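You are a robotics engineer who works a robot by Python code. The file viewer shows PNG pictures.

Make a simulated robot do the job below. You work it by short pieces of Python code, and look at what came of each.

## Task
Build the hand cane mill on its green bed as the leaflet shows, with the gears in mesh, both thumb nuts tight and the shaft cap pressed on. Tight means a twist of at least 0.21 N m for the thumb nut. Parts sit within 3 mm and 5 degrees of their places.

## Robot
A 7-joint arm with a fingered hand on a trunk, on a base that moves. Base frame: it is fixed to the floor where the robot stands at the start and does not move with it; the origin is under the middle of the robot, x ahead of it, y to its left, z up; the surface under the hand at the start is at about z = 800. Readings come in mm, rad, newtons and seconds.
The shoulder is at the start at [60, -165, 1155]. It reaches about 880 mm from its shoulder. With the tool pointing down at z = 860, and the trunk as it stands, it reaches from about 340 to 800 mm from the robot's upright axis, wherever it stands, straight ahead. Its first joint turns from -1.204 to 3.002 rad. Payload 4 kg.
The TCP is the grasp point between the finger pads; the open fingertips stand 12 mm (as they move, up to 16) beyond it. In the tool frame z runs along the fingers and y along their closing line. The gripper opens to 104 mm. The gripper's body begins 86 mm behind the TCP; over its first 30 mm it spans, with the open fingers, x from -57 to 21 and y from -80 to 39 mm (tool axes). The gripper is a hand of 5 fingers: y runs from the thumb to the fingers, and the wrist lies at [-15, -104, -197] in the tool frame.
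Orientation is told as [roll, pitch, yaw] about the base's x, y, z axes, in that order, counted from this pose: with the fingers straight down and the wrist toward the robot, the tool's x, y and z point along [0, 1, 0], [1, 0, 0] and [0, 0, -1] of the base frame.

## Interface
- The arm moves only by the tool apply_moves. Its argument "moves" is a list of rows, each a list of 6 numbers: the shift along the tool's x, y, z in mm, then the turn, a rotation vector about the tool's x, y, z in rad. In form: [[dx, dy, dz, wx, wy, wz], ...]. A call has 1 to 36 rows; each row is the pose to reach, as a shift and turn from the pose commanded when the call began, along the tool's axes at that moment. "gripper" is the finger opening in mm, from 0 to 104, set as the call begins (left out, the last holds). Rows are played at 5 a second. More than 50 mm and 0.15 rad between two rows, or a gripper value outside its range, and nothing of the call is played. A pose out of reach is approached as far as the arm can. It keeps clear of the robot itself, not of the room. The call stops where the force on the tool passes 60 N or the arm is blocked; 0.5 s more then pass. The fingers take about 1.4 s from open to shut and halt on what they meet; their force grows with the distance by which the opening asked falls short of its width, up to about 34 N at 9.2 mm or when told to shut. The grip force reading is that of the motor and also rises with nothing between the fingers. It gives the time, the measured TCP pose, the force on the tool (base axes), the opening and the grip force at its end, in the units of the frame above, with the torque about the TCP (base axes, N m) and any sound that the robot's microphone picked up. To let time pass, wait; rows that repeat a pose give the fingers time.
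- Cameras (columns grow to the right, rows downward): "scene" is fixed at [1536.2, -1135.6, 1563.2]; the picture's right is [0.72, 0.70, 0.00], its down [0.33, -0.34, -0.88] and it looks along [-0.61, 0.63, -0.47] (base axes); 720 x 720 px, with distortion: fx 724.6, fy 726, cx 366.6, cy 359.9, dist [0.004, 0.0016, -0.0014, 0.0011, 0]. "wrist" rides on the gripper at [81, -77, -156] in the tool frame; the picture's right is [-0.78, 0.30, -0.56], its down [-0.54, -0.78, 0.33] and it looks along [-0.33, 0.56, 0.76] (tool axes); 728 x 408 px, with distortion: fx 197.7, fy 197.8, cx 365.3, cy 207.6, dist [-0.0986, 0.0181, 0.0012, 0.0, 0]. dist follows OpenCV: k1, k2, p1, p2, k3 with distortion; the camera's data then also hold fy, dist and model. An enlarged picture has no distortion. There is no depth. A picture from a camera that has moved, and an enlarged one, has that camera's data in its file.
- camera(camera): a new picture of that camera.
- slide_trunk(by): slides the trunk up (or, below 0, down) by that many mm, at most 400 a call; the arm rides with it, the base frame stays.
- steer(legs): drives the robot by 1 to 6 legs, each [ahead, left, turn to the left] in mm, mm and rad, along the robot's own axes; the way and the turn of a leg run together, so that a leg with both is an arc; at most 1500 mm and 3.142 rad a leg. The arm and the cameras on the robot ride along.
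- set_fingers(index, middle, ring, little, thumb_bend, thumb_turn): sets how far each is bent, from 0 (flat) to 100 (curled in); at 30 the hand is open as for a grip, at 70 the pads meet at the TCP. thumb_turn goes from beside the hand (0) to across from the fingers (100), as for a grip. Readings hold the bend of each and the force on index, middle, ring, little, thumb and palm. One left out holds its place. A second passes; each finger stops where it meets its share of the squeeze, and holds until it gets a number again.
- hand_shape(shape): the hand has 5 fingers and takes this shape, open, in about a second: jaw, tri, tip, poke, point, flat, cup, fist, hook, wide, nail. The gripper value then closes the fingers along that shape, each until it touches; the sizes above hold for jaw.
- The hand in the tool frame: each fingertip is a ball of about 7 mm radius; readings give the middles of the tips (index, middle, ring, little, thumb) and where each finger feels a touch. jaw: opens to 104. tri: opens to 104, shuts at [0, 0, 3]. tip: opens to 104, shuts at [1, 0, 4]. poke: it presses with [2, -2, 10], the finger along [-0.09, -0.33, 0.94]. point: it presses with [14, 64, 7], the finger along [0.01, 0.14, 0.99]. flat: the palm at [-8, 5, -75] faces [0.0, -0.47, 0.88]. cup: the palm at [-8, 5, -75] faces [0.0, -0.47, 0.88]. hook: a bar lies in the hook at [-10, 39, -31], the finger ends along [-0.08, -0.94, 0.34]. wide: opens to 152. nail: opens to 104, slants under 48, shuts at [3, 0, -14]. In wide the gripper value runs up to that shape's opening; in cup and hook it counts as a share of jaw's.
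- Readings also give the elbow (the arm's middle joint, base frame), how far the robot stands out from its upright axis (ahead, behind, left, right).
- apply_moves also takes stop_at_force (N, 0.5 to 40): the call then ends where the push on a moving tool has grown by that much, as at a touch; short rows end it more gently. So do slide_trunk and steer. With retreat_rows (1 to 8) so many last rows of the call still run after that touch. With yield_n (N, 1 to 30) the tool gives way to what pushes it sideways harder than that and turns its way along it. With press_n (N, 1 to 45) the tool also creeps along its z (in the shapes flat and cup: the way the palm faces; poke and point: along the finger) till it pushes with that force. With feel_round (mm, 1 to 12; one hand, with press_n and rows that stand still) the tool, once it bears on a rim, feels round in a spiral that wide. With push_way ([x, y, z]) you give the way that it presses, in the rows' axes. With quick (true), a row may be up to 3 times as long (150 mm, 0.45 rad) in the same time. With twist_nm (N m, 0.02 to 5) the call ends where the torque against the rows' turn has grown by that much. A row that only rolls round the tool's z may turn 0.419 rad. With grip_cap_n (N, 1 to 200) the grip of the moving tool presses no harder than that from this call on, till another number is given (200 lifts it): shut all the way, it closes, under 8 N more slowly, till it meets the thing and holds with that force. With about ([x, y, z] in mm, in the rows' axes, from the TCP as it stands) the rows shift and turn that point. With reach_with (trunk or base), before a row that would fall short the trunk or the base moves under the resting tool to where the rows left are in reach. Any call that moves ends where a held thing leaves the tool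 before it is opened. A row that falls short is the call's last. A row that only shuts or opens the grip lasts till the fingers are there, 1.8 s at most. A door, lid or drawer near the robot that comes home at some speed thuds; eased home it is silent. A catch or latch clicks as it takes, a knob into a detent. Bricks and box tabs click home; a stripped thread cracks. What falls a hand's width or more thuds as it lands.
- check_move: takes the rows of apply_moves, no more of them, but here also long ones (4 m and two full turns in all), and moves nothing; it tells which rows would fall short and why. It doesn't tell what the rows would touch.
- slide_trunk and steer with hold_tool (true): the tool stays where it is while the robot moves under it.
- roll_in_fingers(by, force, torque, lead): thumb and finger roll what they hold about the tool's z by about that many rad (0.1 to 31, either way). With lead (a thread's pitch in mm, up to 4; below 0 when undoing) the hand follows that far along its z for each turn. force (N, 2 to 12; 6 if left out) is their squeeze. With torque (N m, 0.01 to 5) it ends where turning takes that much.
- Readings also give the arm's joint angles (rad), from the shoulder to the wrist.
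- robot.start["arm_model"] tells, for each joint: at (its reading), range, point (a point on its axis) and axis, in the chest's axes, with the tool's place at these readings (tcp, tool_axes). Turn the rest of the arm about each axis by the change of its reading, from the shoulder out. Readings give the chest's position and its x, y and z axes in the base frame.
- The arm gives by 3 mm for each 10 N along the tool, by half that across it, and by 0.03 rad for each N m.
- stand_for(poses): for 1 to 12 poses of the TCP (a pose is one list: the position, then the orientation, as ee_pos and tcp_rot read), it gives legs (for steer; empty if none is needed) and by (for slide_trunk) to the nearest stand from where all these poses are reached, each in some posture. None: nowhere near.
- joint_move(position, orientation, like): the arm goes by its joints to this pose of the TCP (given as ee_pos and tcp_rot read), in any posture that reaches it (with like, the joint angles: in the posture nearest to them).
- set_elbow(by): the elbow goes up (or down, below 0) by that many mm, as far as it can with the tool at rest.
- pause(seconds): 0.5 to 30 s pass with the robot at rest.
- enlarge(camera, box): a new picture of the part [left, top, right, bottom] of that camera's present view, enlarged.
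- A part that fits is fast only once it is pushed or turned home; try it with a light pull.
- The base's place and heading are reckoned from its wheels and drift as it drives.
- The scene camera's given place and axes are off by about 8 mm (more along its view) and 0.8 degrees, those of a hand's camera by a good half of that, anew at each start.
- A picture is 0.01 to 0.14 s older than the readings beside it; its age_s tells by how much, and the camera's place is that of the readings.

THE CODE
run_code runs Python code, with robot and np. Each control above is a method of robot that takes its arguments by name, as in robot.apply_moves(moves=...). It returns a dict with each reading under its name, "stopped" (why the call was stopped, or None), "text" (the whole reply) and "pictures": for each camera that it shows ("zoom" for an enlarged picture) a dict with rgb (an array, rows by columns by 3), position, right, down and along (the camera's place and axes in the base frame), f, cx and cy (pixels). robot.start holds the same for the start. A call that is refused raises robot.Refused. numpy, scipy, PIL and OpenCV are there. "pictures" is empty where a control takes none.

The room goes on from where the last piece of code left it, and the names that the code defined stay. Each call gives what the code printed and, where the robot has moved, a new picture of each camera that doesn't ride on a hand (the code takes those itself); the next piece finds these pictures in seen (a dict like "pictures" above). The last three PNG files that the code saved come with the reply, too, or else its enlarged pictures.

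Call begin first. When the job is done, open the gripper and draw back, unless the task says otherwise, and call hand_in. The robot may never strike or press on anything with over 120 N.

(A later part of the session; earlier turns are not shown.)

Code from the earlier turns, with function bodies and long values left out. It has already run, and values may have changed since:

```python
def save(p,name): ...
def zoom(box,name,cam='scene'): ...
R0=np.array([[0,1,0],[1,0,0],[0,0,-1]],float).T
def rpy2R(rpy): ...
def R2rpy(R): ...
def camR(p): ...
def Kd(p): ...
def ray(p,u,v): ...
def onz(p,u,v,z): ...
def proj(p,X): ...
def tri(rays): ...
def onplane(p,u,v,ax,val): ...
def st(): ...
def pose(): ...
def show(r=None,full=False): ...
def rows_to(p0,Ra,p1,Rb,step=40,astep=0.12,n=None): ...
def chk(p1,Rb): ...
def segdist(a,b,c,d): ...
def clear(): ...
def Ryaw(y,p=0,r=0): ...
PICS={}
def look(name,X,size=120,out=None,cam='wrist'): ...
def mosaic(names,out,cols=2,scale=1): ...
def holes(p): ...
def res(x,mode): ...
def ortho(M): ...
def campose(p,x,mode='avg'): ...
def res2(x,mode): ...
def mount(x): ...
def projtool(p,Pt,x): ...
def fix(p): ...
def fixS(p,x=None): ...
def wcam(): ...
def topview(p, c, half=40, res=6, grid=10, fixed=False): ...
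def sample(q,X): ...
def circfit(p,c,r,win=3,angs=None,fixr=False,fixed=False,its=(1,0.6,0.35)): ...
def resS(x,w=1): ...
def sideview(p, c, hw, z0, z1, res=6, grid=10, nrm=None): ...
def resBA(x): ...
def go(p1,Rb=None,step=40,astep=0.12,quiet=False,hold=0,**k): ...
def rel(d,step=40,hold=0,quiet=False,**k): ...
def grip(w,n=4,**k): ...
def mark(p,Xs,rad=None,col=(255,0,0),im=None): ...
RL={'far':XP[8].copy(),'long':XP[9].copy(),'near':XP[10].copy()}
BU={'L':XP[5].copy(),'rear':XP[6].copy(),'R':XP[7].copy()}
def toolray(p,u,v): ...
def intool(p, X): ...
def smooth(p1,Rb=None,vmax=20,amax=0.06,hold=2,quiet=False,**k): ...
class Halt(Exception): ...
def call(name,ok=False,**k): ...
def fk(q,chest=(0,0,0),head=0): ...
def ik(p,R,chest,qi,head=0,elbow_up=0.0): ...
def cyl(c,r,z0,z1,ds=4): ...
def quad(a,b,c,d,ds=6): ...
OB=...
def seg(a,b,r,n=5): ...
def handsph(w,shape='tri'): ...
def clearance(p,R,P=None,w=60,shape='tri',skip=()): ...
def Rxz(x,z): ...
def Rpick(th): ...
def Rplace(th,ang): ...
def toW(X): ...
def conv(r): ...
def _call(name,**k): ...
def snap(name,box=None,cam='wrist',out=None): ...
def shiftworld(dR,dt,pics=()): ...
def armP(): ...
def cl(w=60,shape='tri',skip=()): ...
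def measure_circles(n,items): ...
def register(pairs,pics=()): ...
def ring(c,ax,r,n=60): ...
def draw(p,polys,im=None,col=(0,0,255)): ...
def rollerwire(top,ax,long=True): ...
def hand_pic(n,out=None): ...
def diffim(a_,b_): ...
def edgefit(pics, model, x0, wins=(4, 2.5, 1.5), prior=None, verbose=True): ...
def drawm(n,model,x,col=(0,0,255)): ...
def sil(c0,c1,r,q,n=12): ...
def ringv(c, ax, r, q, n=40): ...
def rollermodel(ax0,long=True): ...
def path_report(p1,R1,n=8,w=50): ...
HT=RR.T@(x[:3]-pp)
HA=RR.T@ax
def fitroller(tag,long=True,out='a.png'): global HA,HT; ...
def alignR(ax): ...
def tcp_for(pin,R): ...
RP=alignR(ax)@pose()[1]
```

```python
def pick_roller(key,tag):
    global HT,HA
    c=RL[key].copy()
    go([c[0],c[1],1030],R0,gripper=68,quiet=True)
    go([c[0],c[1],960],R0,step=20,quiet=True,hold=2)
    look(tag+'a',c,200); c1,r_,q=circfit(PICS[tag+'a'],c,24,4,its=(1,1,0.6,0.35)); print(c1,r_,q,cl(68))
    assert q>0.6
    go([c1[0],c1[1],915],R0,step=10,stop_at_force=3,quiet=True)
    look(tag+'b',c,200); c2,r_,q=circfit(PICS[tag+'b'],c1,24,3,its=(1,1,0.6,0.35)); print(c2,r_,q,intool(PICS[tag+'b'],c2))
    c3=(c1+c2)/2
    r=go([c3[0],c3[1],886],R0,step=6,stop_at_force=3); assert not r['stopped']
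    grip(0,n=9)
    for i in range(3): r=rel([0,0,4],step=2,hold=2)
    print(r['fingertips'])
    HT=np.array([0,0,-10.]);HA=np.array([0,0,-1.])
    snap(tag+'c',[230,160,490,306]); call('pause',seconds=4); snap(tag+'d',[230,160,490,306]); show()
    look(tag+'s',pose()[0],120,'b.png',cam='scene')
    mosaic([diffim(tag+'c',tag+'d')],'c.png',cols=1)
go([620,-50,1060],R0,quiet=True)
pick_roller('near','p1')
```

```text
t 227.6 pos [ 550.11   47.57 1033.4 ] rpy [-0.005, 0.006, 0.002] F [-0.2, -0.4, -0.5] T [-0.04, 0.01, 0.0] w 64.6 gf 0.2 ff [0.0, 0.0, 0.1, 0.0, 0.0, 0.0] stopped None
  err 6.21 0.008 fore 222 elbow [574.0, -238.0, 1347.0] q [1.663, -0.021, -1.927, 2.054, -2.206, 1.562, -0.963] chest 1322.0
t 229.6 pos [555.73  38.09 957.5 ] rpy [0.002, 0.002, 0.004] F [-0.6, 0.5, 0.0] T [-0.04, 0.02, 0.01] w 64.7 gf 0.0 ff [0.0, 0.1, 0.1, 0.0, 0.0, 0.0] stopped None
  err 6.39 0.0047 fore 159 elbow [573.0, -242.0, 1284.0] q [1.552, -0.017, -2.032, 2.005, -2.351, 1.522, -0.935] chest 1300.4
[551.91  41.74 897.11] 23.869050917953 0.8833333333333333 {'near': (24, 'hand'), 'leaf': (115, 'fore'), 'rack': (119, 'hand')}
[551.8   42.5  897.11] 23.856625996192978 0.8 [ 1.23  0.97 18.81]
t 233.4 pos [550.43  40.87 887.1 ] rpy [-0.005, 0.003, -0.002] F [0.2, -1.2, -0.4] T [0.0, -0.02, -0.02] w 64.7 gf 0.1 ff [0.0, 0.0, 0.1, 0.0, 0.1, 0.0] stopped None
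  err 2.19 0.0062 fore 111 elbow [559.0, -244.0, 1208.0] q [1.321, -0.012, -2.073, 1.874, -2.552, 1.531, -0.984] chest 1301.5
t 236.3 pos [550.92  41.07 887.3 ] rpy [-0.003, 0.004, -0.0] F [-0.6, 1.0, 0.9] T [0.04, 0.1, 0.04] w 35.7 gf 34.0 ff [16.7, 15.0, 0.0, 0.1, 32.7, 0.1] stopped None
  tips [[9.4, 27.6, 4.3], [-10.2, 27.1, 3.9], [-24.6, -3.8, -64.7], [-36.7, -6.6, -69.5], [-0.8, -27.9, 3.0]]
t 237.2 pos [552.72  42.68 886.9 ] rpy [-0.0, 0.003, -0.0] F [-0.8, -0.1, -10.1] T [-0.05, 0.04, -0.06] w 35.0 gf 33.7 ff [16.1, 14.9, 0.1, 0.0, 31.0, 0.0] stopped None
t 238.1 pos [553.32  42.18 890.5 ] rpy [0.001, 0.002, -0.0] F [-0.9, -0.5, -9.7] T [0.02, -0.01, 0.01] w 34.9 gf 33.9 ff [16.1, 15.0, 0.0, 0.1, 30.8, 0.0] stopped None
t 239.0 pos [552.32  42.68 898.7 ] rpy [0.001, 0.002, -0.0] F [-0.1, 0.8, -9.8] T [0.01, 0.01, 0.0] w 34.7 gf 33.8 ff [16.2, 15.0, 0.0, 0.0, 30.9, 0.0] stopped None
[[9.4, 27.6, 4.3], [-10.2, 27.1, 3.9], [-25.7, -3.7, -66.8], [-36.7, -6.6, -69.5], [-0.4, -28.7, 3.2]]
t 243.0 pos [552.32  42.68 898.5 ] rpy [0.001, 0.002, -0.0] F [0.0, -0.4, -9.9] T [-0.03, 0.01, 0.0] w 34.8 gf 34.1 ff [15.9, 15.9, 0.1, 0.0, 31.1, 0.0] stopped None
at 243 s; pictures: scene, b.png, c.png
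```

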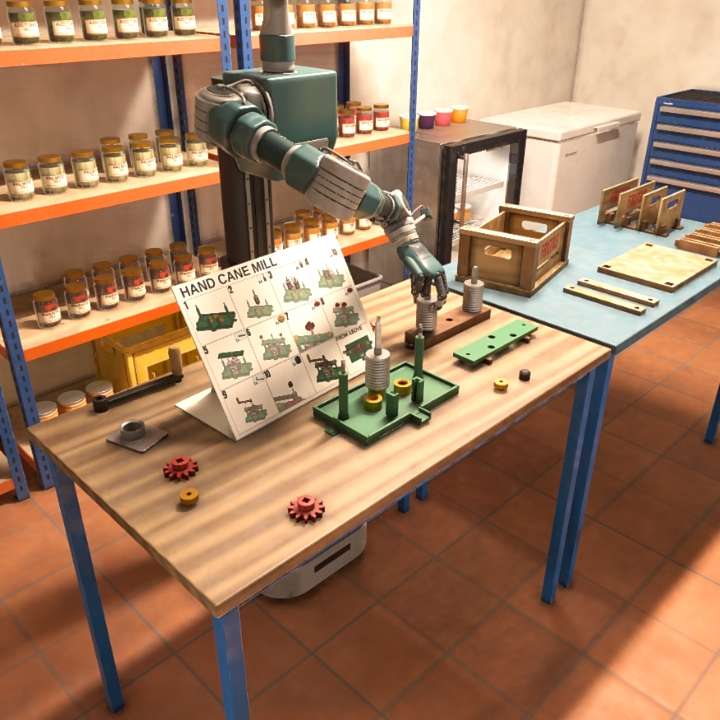

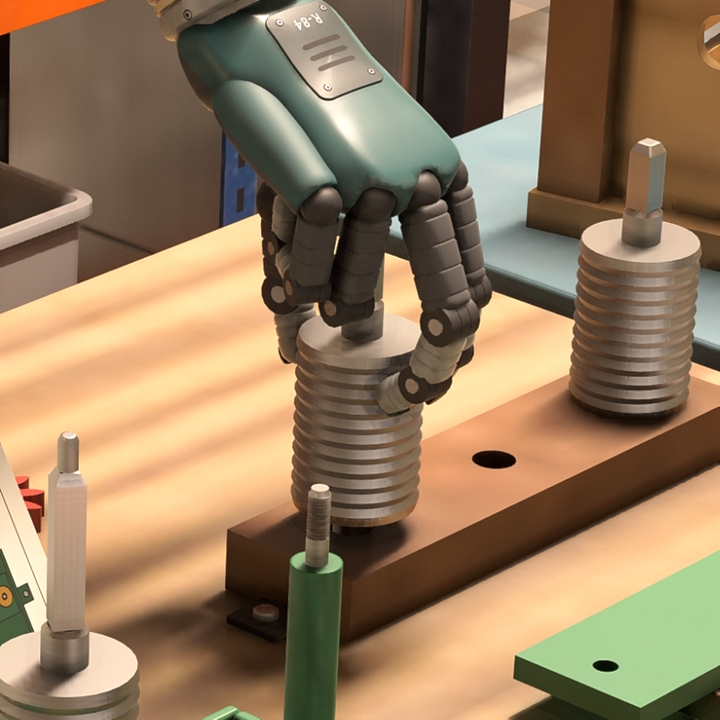

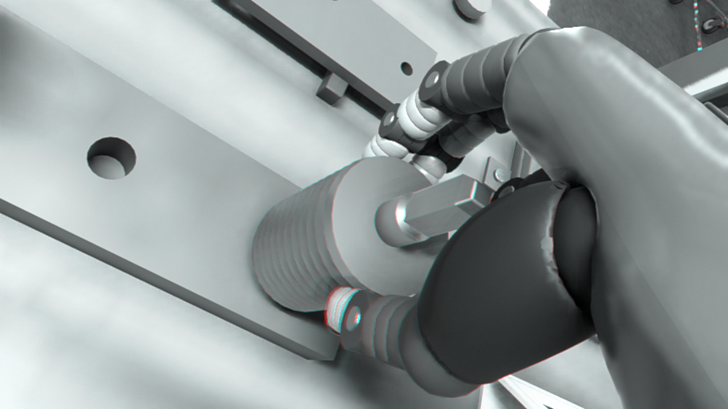

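```python
_go=go
def go(p1,Rb=None,hold=2,**k): return _go(p1,Rb,hold=hold,**k)
rel([0,0,20],step=4,hold=2)
top,ax=fitroller('p1e',long=False,out='b.png'); print(st()['fingertips'])
smooth([552,43,1030],R0,vmax=15)
smooth([692,-180,1030],R0,vmax=16); print(st()['fingertips'])
smooth([690,-183,1000],R0,vmax=10)
top,ax=fitroller('p1f',long=False); print(st()['fingertips'])
```

```text
t 244.5 pos [552.43  40.98 916.9 ] rpy [0.001, 0.002, -0.0] F [0.4, -0.6, -10.6] T [-0.01, 0.02, -0.01] w 34.7 gf 34.0 ff [15.9, 15.8, 0.1, 0.1, 31.1, 0.1] stopped None
fit [552.3   42.79 929.15   1.41   0.19] n 231 inl 0.8
top [552.3   42.79 929.15] axis [-0.011, 0.005, 1.0] pin [553.3   42.38 839.16] | in hand [  1.82  -0.16 -12.25] [0.006, -0.013, -1.0]
[[9.4, 27.6, 4.3], [-10.2, 27.1, 3.9], [-25.7, -3.7, -66.8], [-36.7, -6.6, -69.5], [-0.6, -27.5, 2.7]]
t 247.4 pos [ 552.42   43.98 1029.7 ] rpy [0.001, 0.002, -0.0] F [0.2, 0.7, -9.3] T [0.04, -0.01, -0.01] w 34.8 gf 33.7 ff [16.3, 15.4, 0.1, 0.0, 30.9, 0.0] stopped None
  err 1.11 0.0022 fore 207 elbow [573.0, -259.0, 1288.0] q [1.574, 0.035, -1.785, 2.084, -2.241, 1.702, -1.061] chest 1292.6
t 253.2 pos [ 691.84 -181.24 1030.7 ] rpy [0.001, 0.002, -0.0] F [-0.2, 0.5, -8.9] T [-0.02, 0.0, 0.01] w 33.2 gf 33.9 ff [16.9, 15.8, 0.0, 0.0, 30.4, 0.0] stopped None
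  err 1.43 0.0022 fore 242 elbow [489.0, -490.0, 1313.0] q [1.672, 0.773, -1.895, 2.105, -2.311, 1.225, -1.604] chest 1292.2
[[7.9, 27.5, 4.1], [-8.3, 27.3, 4.1], [-25.7, -3.7, -66.8], [-36.7, -6.6, -69.5], [-0.1, -28.5, 3.5]]
t 255.1 pos [ 689.15 -183.14  999.9 ] rpy [-0.003, -0.002, -0.0] F [1.1, 0.3, -10.7] T [-0.03, 0.01, 0.01] w 33.0 gf 34.2 ff [16.5, 16.8, 0.0, 0.0, 33.0, 0.1] stopped None
  err 0.87 0.0036 fore 220 elbow [492.0, -488.0, 1295.0] q [1.609, 0.766, -1.923, 2.093, -2.398, 1.206, -1.569] chest 1292.2
fit [ 689.22 -179.96 1011.62   -0.54   -1.6 ] n 233 inl 0.76
top [ 689.22 -179.96 1011.62] axis [-0.002, 0.019, 1.0] pin [ 689.39 -181.68  921.64] | in hand [  3.15   0.09 -11.73] [0.016, 0.0, -1.0]
[[10.3, 28.5, 3.7], [-9.0, 27.1, 4.5], [-25.7, -3.7, -66.8], [-36.7, -6.6, -69.5], [1.1, -27.9, 2.8]]
at 255 s; pictures: scene, b.png, a.png
```

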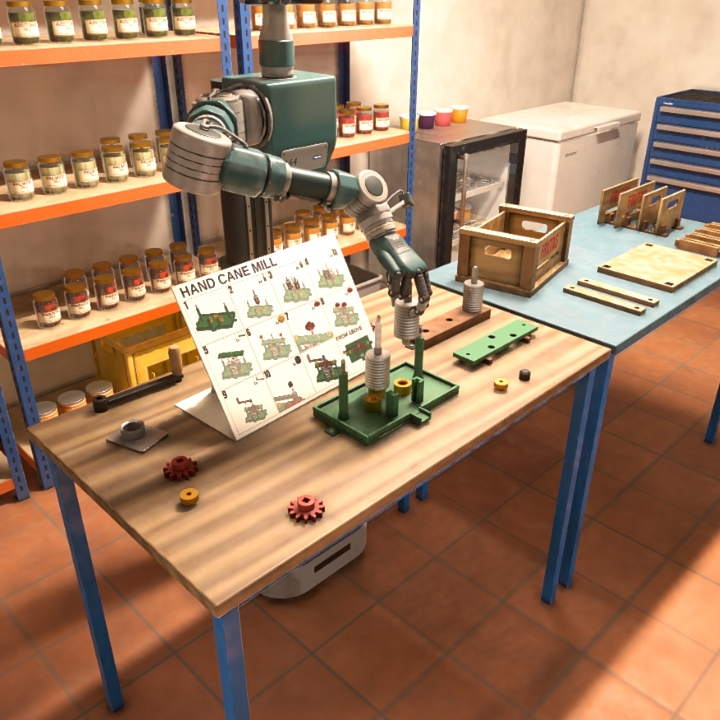

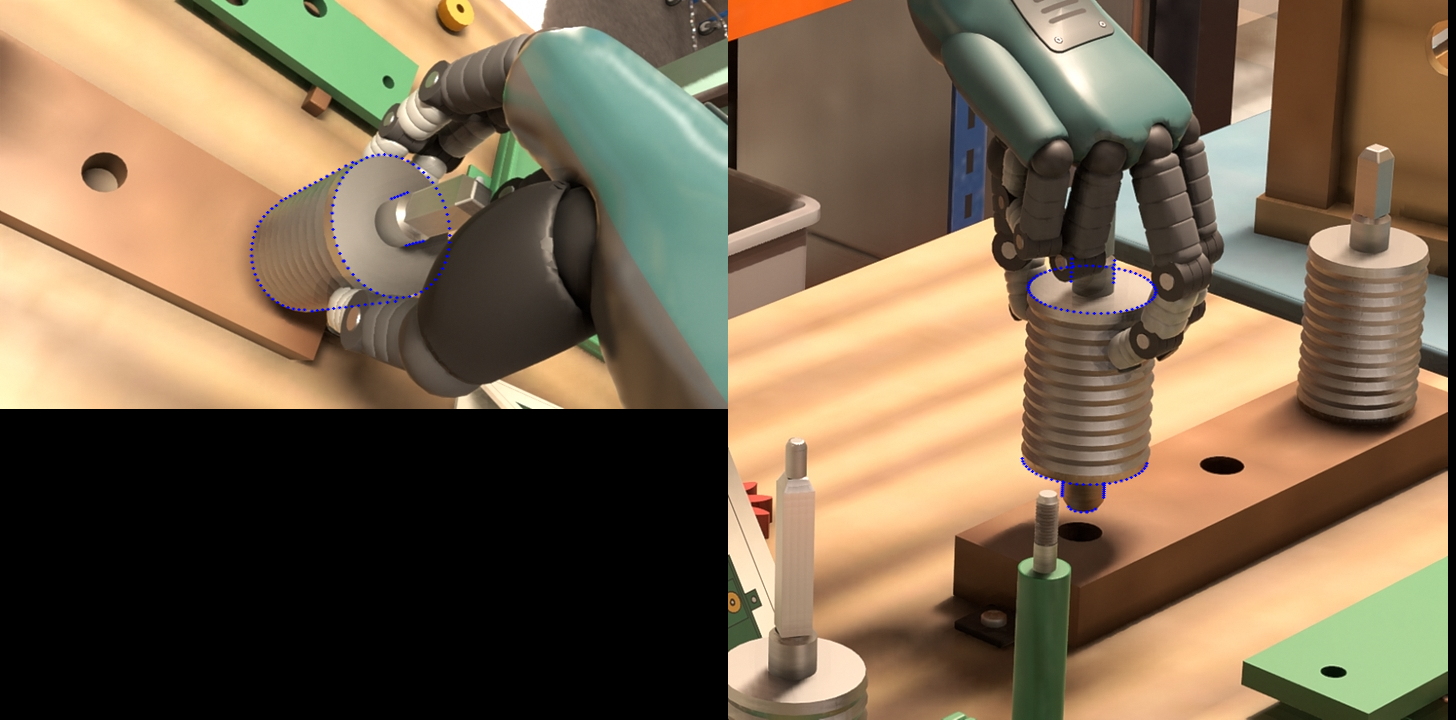

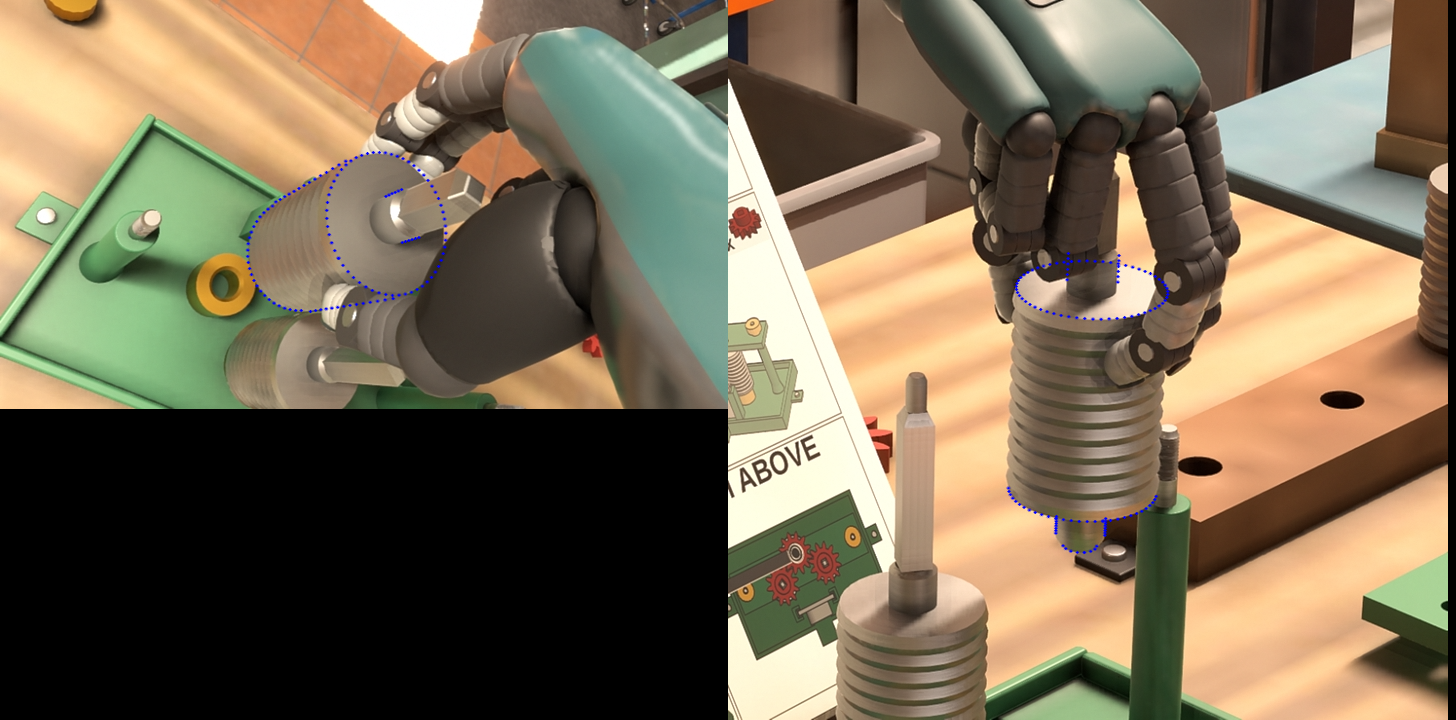

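```python
def insert_roller(key,tag):
    global RP
    B=BU[key]; out=(B-BU['rear']); out/=np.linalg.norm(out)
    RP=alignR(pose()[1]@HA)@pose()[1]
    smooth(tcp_for(B+2*out+[0,0,62],RP),RP,vmax=6)
    r=go(tcp_for(B+2*out+[0,0,7],RP),RP,step=5,stop_at_force=4); assert not r['stopped']
    top,ax=fitroller(tag+'g',long=False,out='b.png'); print(B,cl(44))
    RP=alignR(ax)@pose()[1]
    smooth(tcp_for(B+0.3*out+[0,0,3],RP),RP,vmax=3)
    for i in range(9):
        r=rel([0,0,-3],step=1.5,hold=2)
        if r['force'][2]>-3.5: break
    top,ax=fitroller(tag+'h',long=False)
insert_roller('L','p1')
```

```text
t 257.4 pos [ 689.06 -187.74  976.  ] rpy [0.011, -0.001, -0.0] F [-0.2, 1.0, -9.9] T [-0.01, -0.02, 0.02] w 32.9 gf 33.8 ff [16.5, 16.8, 0.1, 0.1, 32.9, 0.0] stopped None
  err 0.6 0.0052 fore 204 elbow [490.0, -491.0, 1283.0] q [1.571, 0.777, -1.955, 2.072, -2.457, 1.154, -1.541] chest 1291.6
t 260.2 pos [ 688.76 -186.65  921.4 ] rpy [0.021, -0.002, 0.002] F [0.1, 0.2, -8.8] T [-0.02, 0.0, 0.01] w 32.9 gf 34.0 ff [16.5, 16.6, 0.1, 0.0, 32.8, 0.0] stopped None
  err 0.9 0.0056 fore 173 elbow [492.0, -482.0, 1250.0] q [1.452, 0.747, -1.983, 1.998, -2.594, 1.098, -1.482] chest 1291.6
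fit [ 688.46 -183.95  932.23    0.14   -0.49] n 234 inl 0.82
top [ 688.46 -183.95  932.23] axis [-0.001, 0.0, 1.0] pin [ 688.51 -183.96  842.23] | in hand [  2.92  -0.27 -10.77] [0.021, 0.001, -1.0]
[ 688.32 -185.93  835.92] {'rear': (12, 'hand'), 'slots': (43, 'hand'), 'postL': (50, 'hand')}
t 261.1 pos [ 689.56 -189.14  919.5 ] rpy [0.021, -0.002, 0.002] F [0.1, -0.2, -9.3] T [-0.01, 0.03, 0.01] w 32.9 gf 34.6 ff [16.6, 16.8, 0.0, 0.0, 32.8, 0.0] stopped None
  err 1.78 0.0006 fore 172 elbow [492.0, -481.0, 1249.0] q [1.445, 0.747, -1.984, 1.993, -2.601, 1.093, -1.482] chest 1291.6
t 262.0 pos [ 688.66 -188.25  915.1 ] rpy [0.021, -0.002, 0.002] F [-0.2, 0.4, -9.9] T [0.01, 0.04, 0.0] w 32.9 gf 33.6 ff [16.5, 16.7, 0.0, 0.0, 32.6, 0.0] stopped None
t 263.0 pos [ 689.36 -190.14  911.9 ] rpy [0.021, -0.002, 0.002] F [-0.1, -0.4, -9.8] T [-0.01, -0.01, -0.02] w 33.8 gf 33.9 ff [18.9, 16.1, 0.1, 0.0, 32.8, 0.1] stopped None
t 263.9 pos [ 689.76 -188.24  909.7 ] rpy [0.021, -0.002, 0.002] F [-0.7, -0.1, -9.1] T [-0.01, 0.03, 0.0] w 32.5 gf 34.1 ff [16.1, 16.9, 0.0, 0.0, 32.3, 0.0] stopped None
t 265.0 pos [ 688.96 -188.84  906.8 ] rpy [0.021, -0.002, 0.002] F [-1.4, -0.2, -9.2] T [-0.04, 0.08, -0.01] w 32.6 gf 34.1 ff [17.0, 15.7, 0.1, 0.1, 32.2, 0.0] stopped None
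t 265.9 pos [ 688.86 -188.24  903.1 ] rpy [0.021, -0.002, 0.002] F [-0.1, -0.1, -9.8] T [0.01, 0.02, -0.01] w 32.6 gf 34.2 ff [17.7, 14.6, 0.0, 0.0, 31.8, 0.0] stopped None
t 266.8 pos [ 688.76 -189.15  899.7 ] rpy [0.021, -0.002, 0.002] F [0.4, 0.9, -9.1] T [-0.02, 0.01, -0.02] w 33.5 gf 34.1 ff [19.0, 15.5, 0.0, 0.0, 32.1, 0.0] stopped None
t 267.9 pos [ 688.96 -189.44  896.5 ] rpy [0.021, 0.0, 0.002] F [0.0, 0.1, -10.1] T [-0.01, 0.06, -0.01] w 33.1 gf 34.2 ff [18.0, 16.9, 0.0, 0.0, 32.8, 0.0] stopped None
t 269.0 pos [ 689.56 -188.64  895.5 ] rpy [0.021, -0.002, 0.002] F [-1.1, 0.1, -8.0] T [-0.02, 0.07, -0.01] w 33.1 gf 33.8 ff [17.7, 18.3, 0.1, 0.1, 33.5, 0.0] stopped None
t 269.8 pos [ 689.56 -188.74  895.3 ] rpy [0.023, -0.003, 0.001] F [0.2, 1.2, -2.6] T [-0.02, 0.03, -0.02] w 32.9 gf 33.7 ff [18.2, 18.3, 0.0, 0.0, 33.5, 0.0] stopped None
fit [ 689.16 -186.74  905.88   -0.03    0.33] n 221 inl 0.81
top [ 689.16 -186.74  905.88] axis [-0.003, -0.005, 1.0] pin [ 689.43 -186.29  815.88] | in hand [  2.25  -0.37 -10.53] [0.018, -0.0, -1.0]
at 270 s; pictures: scene, b.png, a.png
```

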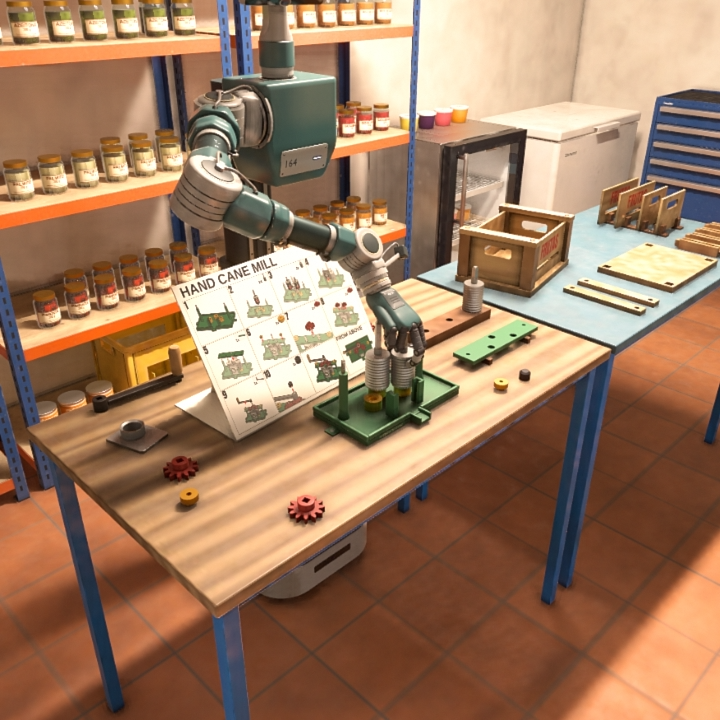

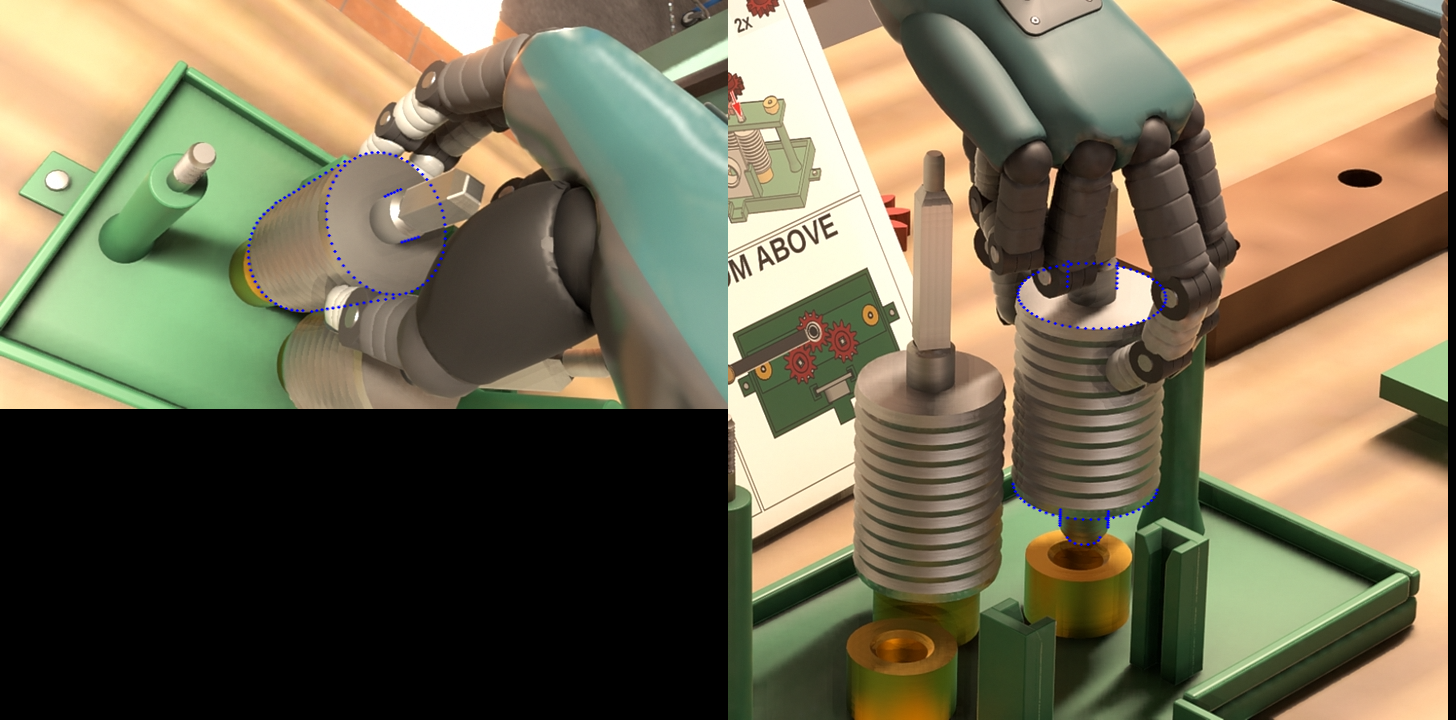

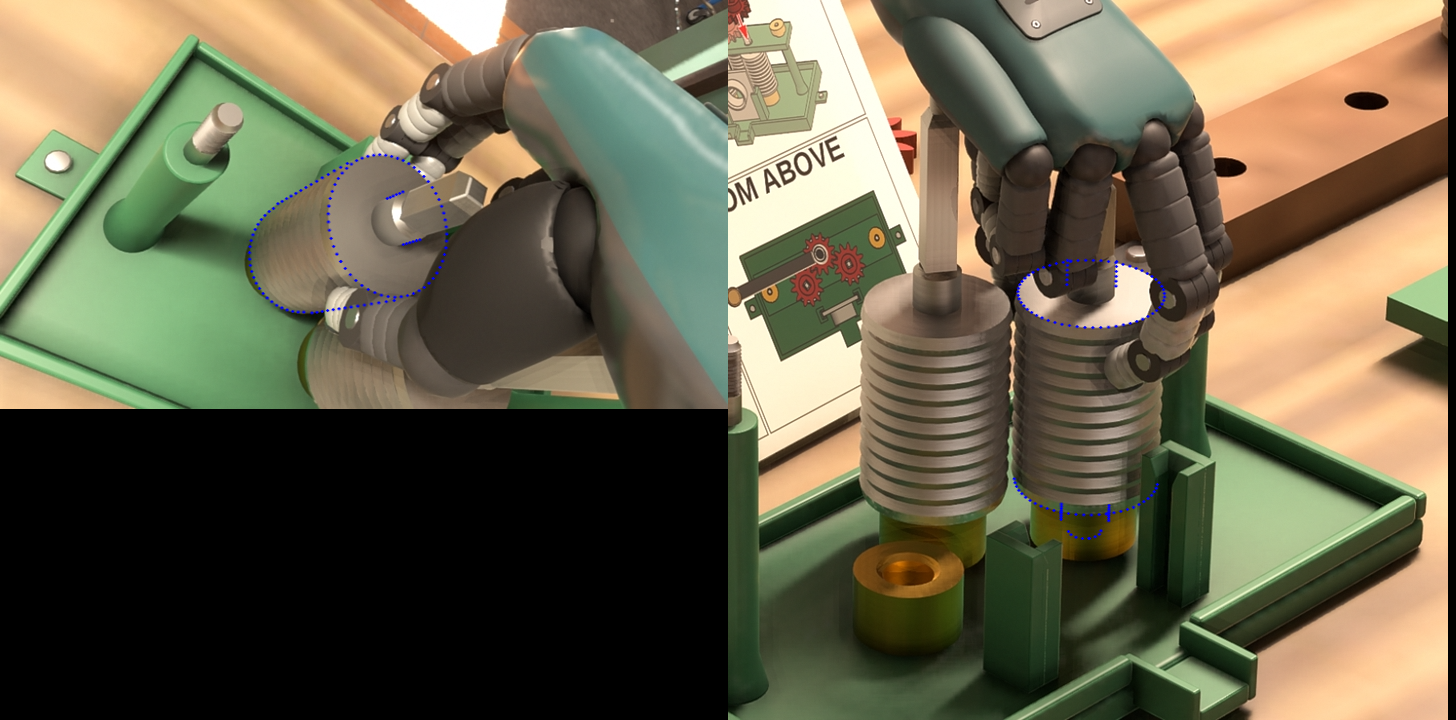

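```python
grip(62,n=5)
rel([0,1,60],step=10,stop_at_force=4)
OB['L']=np.vstack([cyl(BU['L'],25,836,906),cyl(BU['L'],8,906,950)]); del OB['near']
go([688,-186,1040],R0,quiet=True)
print(chk([551,218,1030],R0)[:300]); print(chk([551,218,886],R0)[:300])
```

```text
t 272.6 pos [ 689.86 -189.24  894.8 ] rpy [0.021, -0.004, -0.0] F [0.6, 0.4, -0.7] T [0.01, 0.0, 0.01] w 63.2 gf 0.0 ff [0.0, 0.0, 0.0, 0.1, 0.0, 0.1] stopped None
  tips [[8.8, 37.9, 3.6], [-9.1, 37.7, 3.9], [-24.9, -7.4, -55.7], [-36.4, -7.6, -61.4], [-0.4, -39.6, 2.9]]
t 275.5 pos [ 689.76 -188.34  952.1 ] rpy [0.023, -0.003, 0.001] F [-0.2, -0.1, -1.2] T [-0.02, -0.03, 0.01] w 63.2 gf 0.1 ff [0.0, 0.0, 0.0, 0.0, 0.0, 0.0] stopped None
every row is in reach
fingertips at the last pose, as now bent (base frame): [[589.0, 227.0, 1025.0], [589.0, 209.0, 1025.0], [544.0, 193.0, 1085.0], [543.0, 182.0, 1091.0], [512.0, 218.0, 1026.0]]
every row is in reach
fingertips at the last pose, as now bent (base frame): [[589.0, 227.0, 881.0], [589.0, 209.0, 881.0], [544.0, 193.0, 941.0], [543.0, 182.0, 947.0], [512.0, 218.0, 882.0]]
at 277 s; pictures: scene
```

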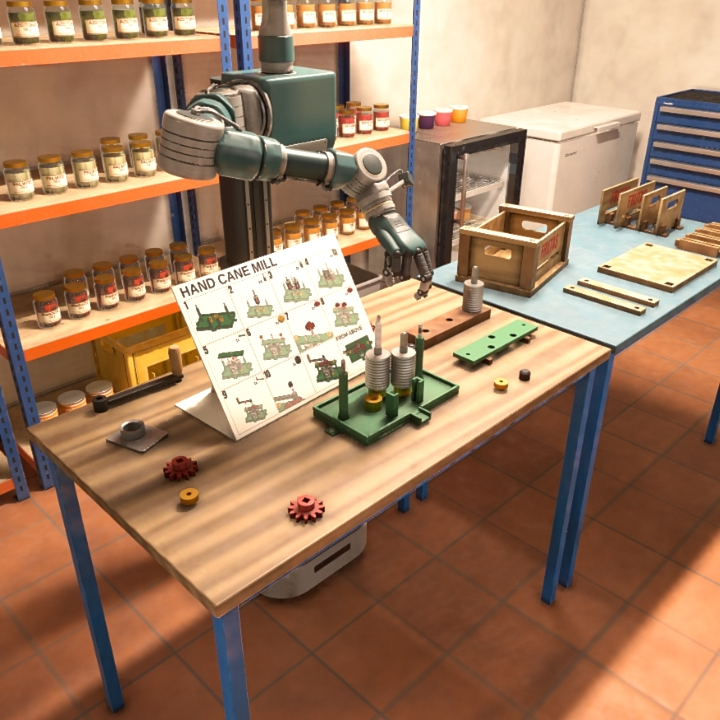

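```python
go([600,100,1040],R0,quiet=True)
go([551.4,218.3,1030],R0,gripper=68); print(cl(68,skip=('far',)))
r=call('set_elbow',by=60); print(clear())
go([551.4,218.3,960],R0); c_=cl(68,skip=('far','rack','table')); print(c_)
assert c_['leaf'][0]>95
def pick_roller2(key,tag):
    global HT,HA
    c=RL[key].copy()
    look(tag+'a',c,200); c1,r_,q=circfit(PICS[tag+'a'],c,24,4,its=(1,1,0.6,0.35)); print(c1,r_,q)
    assert q>0.6
    go([c1[0],c1[1],915],R0,step=10,stop_at_force=3,quiet=True); c_=cl(68,skip=('far','rack','table')); print(c_); assert c_['leaf'][0]>55
    look(tag+'b',c,200); c2,r_,q=circfit(PICS[tag+'b'],c1,24,3,its=(1,1,0.6,0.35)); print(c2,r_,q,intool(PICS[tag+'b'],c2))
    c3=(c1+c2)/2
    r=go([c3[0],c3[1],885],R0,step=6,stop_at_force=3); assert not r['stopped']
    grip(0,n=9)
    for i in range(3): r=rel([0,0,4],step=2,hold=2)
    print(r['fingertips'])
    HT=np.array([0,0,-11.]);HA=np.array([0,0,-1.])
    snap(tag+'c',[230,160,490,306]); call('pause',seconds=3); snap(tag+'d',[230,160,490,306]); show()
    look(tag+'s',pose()[0],120,'b.png',cam='scene')
    mosaic([diffim(tag+'c',tag+'d')],'c.png',cols=1)
pick_roller2('far','p2')
```

```text
t 281.5 pos [ 549.54  217.17 1030.2 ] rpy [0.005, 0.004, -0.002] F [0.4, 0.0, 0.2] T [-0.01, -0.01, -0.01] w 68.3 gf 0.1 ff [0.1, 0.1, 0.1, 0.0, 0.0, 0.1] stopped None
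  err 2.19 0.0068 fore 181 elbow [518.0, -110.0, 1202.0] q [1.229, -0.414, -1.56, 1.468, -2.539, 1.833, -1.396] chest 1299.8
{'leaf': (110, 'upper'), 'rack': (191, 'hand'), 'table': (215, 'hand')}
{'elbow': [518.0, -110.0, 1202.0], 'wrist': [446.0, 201.0, 1228.0], 'fore': 181, 'upper': 171, 'q': [1.229, -0.414, -1.56, 1.468, -2.539, 1.833, -1.396], 'chestz': np.float64(1299.7)}
t 282.8 pos [ 551.34  214.98 1029.9 ] rpy [0.005, 0.002, -0.002] F [-0.5, -0.8, 0.5] T [0.01, 0.0, -0.02] w 68.3 gf 0.0 ff [0.0, 0.0, 0.1, 0.0, 0.0, 0.0] stopped None
  err 69.98 0.0058 fore 182 elbow [521.0, -110.0, 1200.0] q [1.229, -0.41, -1.562, 1.471, -2.539, 1.833, -1.395] chest 1299.7
{'leaf': (110, 'upper'), 'rear': (213, 'upper'), 'postL': (240, 'upper')}
[551.09 217.48 897.14] 23.946383391394292 0.9666666666666667
{'leaf': (59, 'upper'), 'rear': (189, 'upper'), 'postL': (211, 'upper')}
[549.86 218.54 897.14] 23.828543255793928 0.8666666666666667 [ 0.03 -0.48 16.9 ]
t 289.7 pos [551.43 220.98 886.1 ] rpy [0.003, 0.007, -0.003] F [0.0, 0.8, 0.1] T [-0.01, 0.02, 0.0] w 68.3 gf 0.2 ff [0.1, 0.0, 0.0, 0.0, 0.0, 0.0] stopped None
  err 3.31 0.0083 fore 95 elbow [480.0, -114.0, 1120.0] q [0.942, -0.403, -1.728, 1.25, -2.784, 1.602, -1.398] chest 1302.5
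t 292.5 pos [551.23 221.38 886.1 ] rpy [0.003, 0.009, -0.001] F [0.2, 0.7, -0.1] T [-0.01, 0.01, -0.01] w 35.0 gf 34.3 ff [16.0, 16.4, 0.0, 0.0, 32.7, 0.0] stopped None
  tips [[7.8, 26.8, 3.8], [-9.7, 28.0, 3.0], [-25.0, -6.5, -65.3], [-36.3, -6.0, -70.7], [0.3, -27.7, 3.5]]
t 293.4 pos [550.53 218.67 886.1 ] rpy [0.004, 0.003, -0.003] F [-0.2, -0.7, -8.5] T [0.0, 0.03, 0.0] w 34.3 gf 34.0 ff [15.4, 16.2, 0.0, 0.0, 31.9, 0.0] stopped None
t 294.3 pos [550.13 219.87 892.  ] rpy [0.005, 0.002, -0.001] F [0.2, -1.0, -10.0] T [0.04, -0.01, 0.0] w 33.5 gf 33.7 ff [15.2, 17.0, 0.1, 0.1, 32.3, 0.0] stopped None
t 295.3 pos [551.43 219.58 898.7 ] rpy [0.007, 0.002, -0.002] F [0.2, 0.9, -10.3] T [0.05, -0.02, -0.01] w 33.5 gf 33.7 ff [15.2, 17.0, 0.0, 0.0, 32.3, 0.0] stopped None
[[7.8, 26.8, 3.8], [-10.1, 27.6, 3.5], [-24.9, -4.3, -66.1], [-36.6, -5.9, -70.5], [-2.1, -27.9, 2.8]]
t 298.3 pos [551.63 219.38 898.5 ] rpy [0.005, 0.0, -0.003] F [0.4, -0.9, -9.6] T [0.02, 0.0, 0.03] w 33.5 gf 34.5 ff [15.5, 16.5, 0.0, 0.1, 32.1, 0.1] stopped None
at 298 s; pictures: scene, b.png, c.png
```

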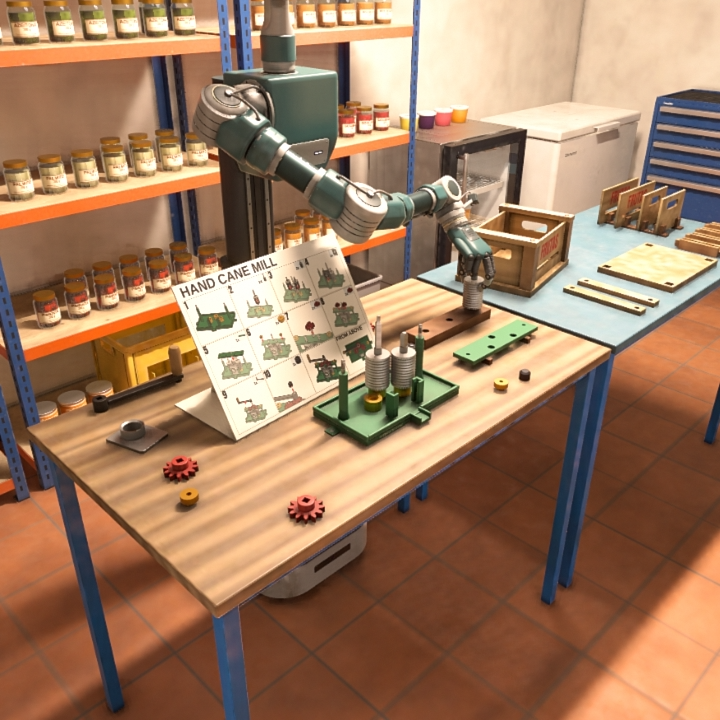

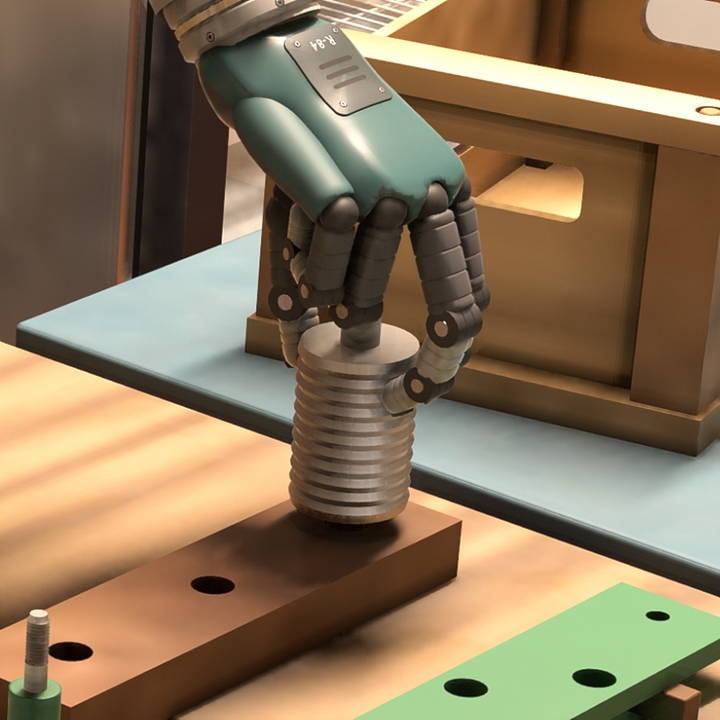

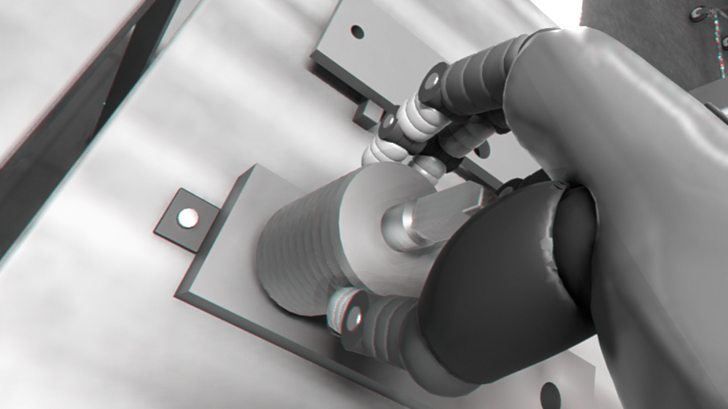

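```python
_go2=go
def go(p1,Rb=None,**k):
    r=_go2(p1,Rb,**k)
    if not r['stopped'] and np.linalg.norm(pose()[0]-np.array(p1))>8 and not any(x in k for x in ('press_n','yield_n')): print(r['text']); raise Halt('fell short')
    return r
del OB['far']
rel([0,0,20],step=4,hold=2)
smooth([556,205,1000],R0,vmax=15)
smooth([745,-60,1035],R0,vmax=18); print(st()['fingertips'])
smooth([745,-270,1035],R0,vmax=16)
smooth([693,-275,1030],R0,vmax=10)
smooth([691,-274,1000],R0,vmax=10); print(cl(44))
top,ax=fitroller('p2f',long=False); print(st()['fingertips'])
```

```text
t 299.8 pos [550.93 220.58 918.3 ] rpy [0.005, 0.0, -0.003] F [0.0, 0.6, -9.3] T [0.04, 0.01, 0.01] w 33.5 gf 33.9 ff [15.4, 16.5, 0.1, 0.1, 32.0, 0.0] stopped None
t 302.1 pos [556.97 205.09 999.4 ] rpy [0.001, -0.001, -0.004] F [-0.8, 0.1, -10.0] T [0.02, 0.02, 0.0] w 33.5 gf 33.9 ff [15.3, 16.5, 0.1, 0.0, 31.8, 0.0] stopped None
  err 1.14 0.0045 fore 169 elbow [522.0, -123.0, 1185.0] q [1.194, -0.37, -1.618, 1.485, -2.566, 1.792, -1.372] chest 1298.9
t 309.3 pos [ 745.21  -60.59 1034.1 ] rpy [0.0, 0.0, 0.005] F [-0.2, 0.5, -10.3] T [-0.01, 0.04, -0.01] w 33.3 gf 33.9 ff [16.9, 18.7, 0.0, 0.0, 32.6, 0.0] stopped None
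  err 1.1 0.0048 fore 222 elbow [546.0, -380.0, 1241.0] q [1.382, 0.412, -1.552, 1.765, -2.389, 1.421, -1.733] chest 1302.4
[[9.4, 27.7, 3.8], [-7.0, 28.2, 4.5], [-24.9, -4.3, -66.1], [-36.6, -5.9, -70.5], [0.7, -28.4, 3.0]]
t 313.9 pos [ 745.09 -272.49 1036.5 ] rpy [0.007, 0.0, -0.002] F [-0.9, -0.5, -9.3] T [0.04, 0.02, 0.01] w 33.3 gf 34.3 ff [15.6, 16.6, 0.1, 0.0, 32.4, 0.1] stopped None
  err 2.91 0.0073 fore 203 elbow [440.0, -535.0, 1262.0] q [1.372, 0.97, -1.529, 1.936, -2.295, 1.161, -2.023] chest 1302.7
t 316.4 pos [ 692.2  -274.14 1030.9 ] rpy [-0.005, 0.003, -0.004] F [0.5, 0.1, -10.5] T [0.04, -0.01, 0.02] w 33.2 gf 33.8 ff [15.1, 17.8, 0.0, 0.0, 32.8, 0.1] stopped None
  err 1.48 0.0072 fore 198 elbow [412.0, -551.0, 1262.0] q [1.337, 1.063, -1.538, 2.117, -2.36, 1.211, -1.937] chest 1302.7
t 317.9 pos [ 692.29 -272.94  999.3 ] rpy [-0.002, -0.006, 0.009] F [-0.1, 0.1, -9.7] T [0.02, 0.0, 0.02] w 33.1 gf 34.4 ff [15.3, 17.6, 0.0, 0.0, 32.6, 0.0] stopped None
  err 1.81 0.0108 fore 178 elbow [411.0, -553.0, 1247.0] q [1.272, 1.056, -1.564, 2.1, -2.449, 1.154, -1.908] chest 1301.9
{'rear': (29, 'hand'), 'postR': (74, 'hand'), 'L': (80, 'hand')}
fit [ 691.09 -275.07 1009.03   -0.36   -0.27] n 224 inl 0.76
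top [ 691.09 -275.07 1009.03] axis [-0.001, 0.002, 1.0] pin [ 691.23 -275.28  919.03] | in hand [-2.14 -1.16 -9.73] [0.0, 0.005, -1.0]
[[9.4, 27.7, 3.8], [-9.3, 28.5, 4.0], [-24.9, -4.3, -66.1], [-36.6, -5.9, -70.5], [-0.2, -28.2, 3.3]]
at 318 s; pictures: scene, a.png
```

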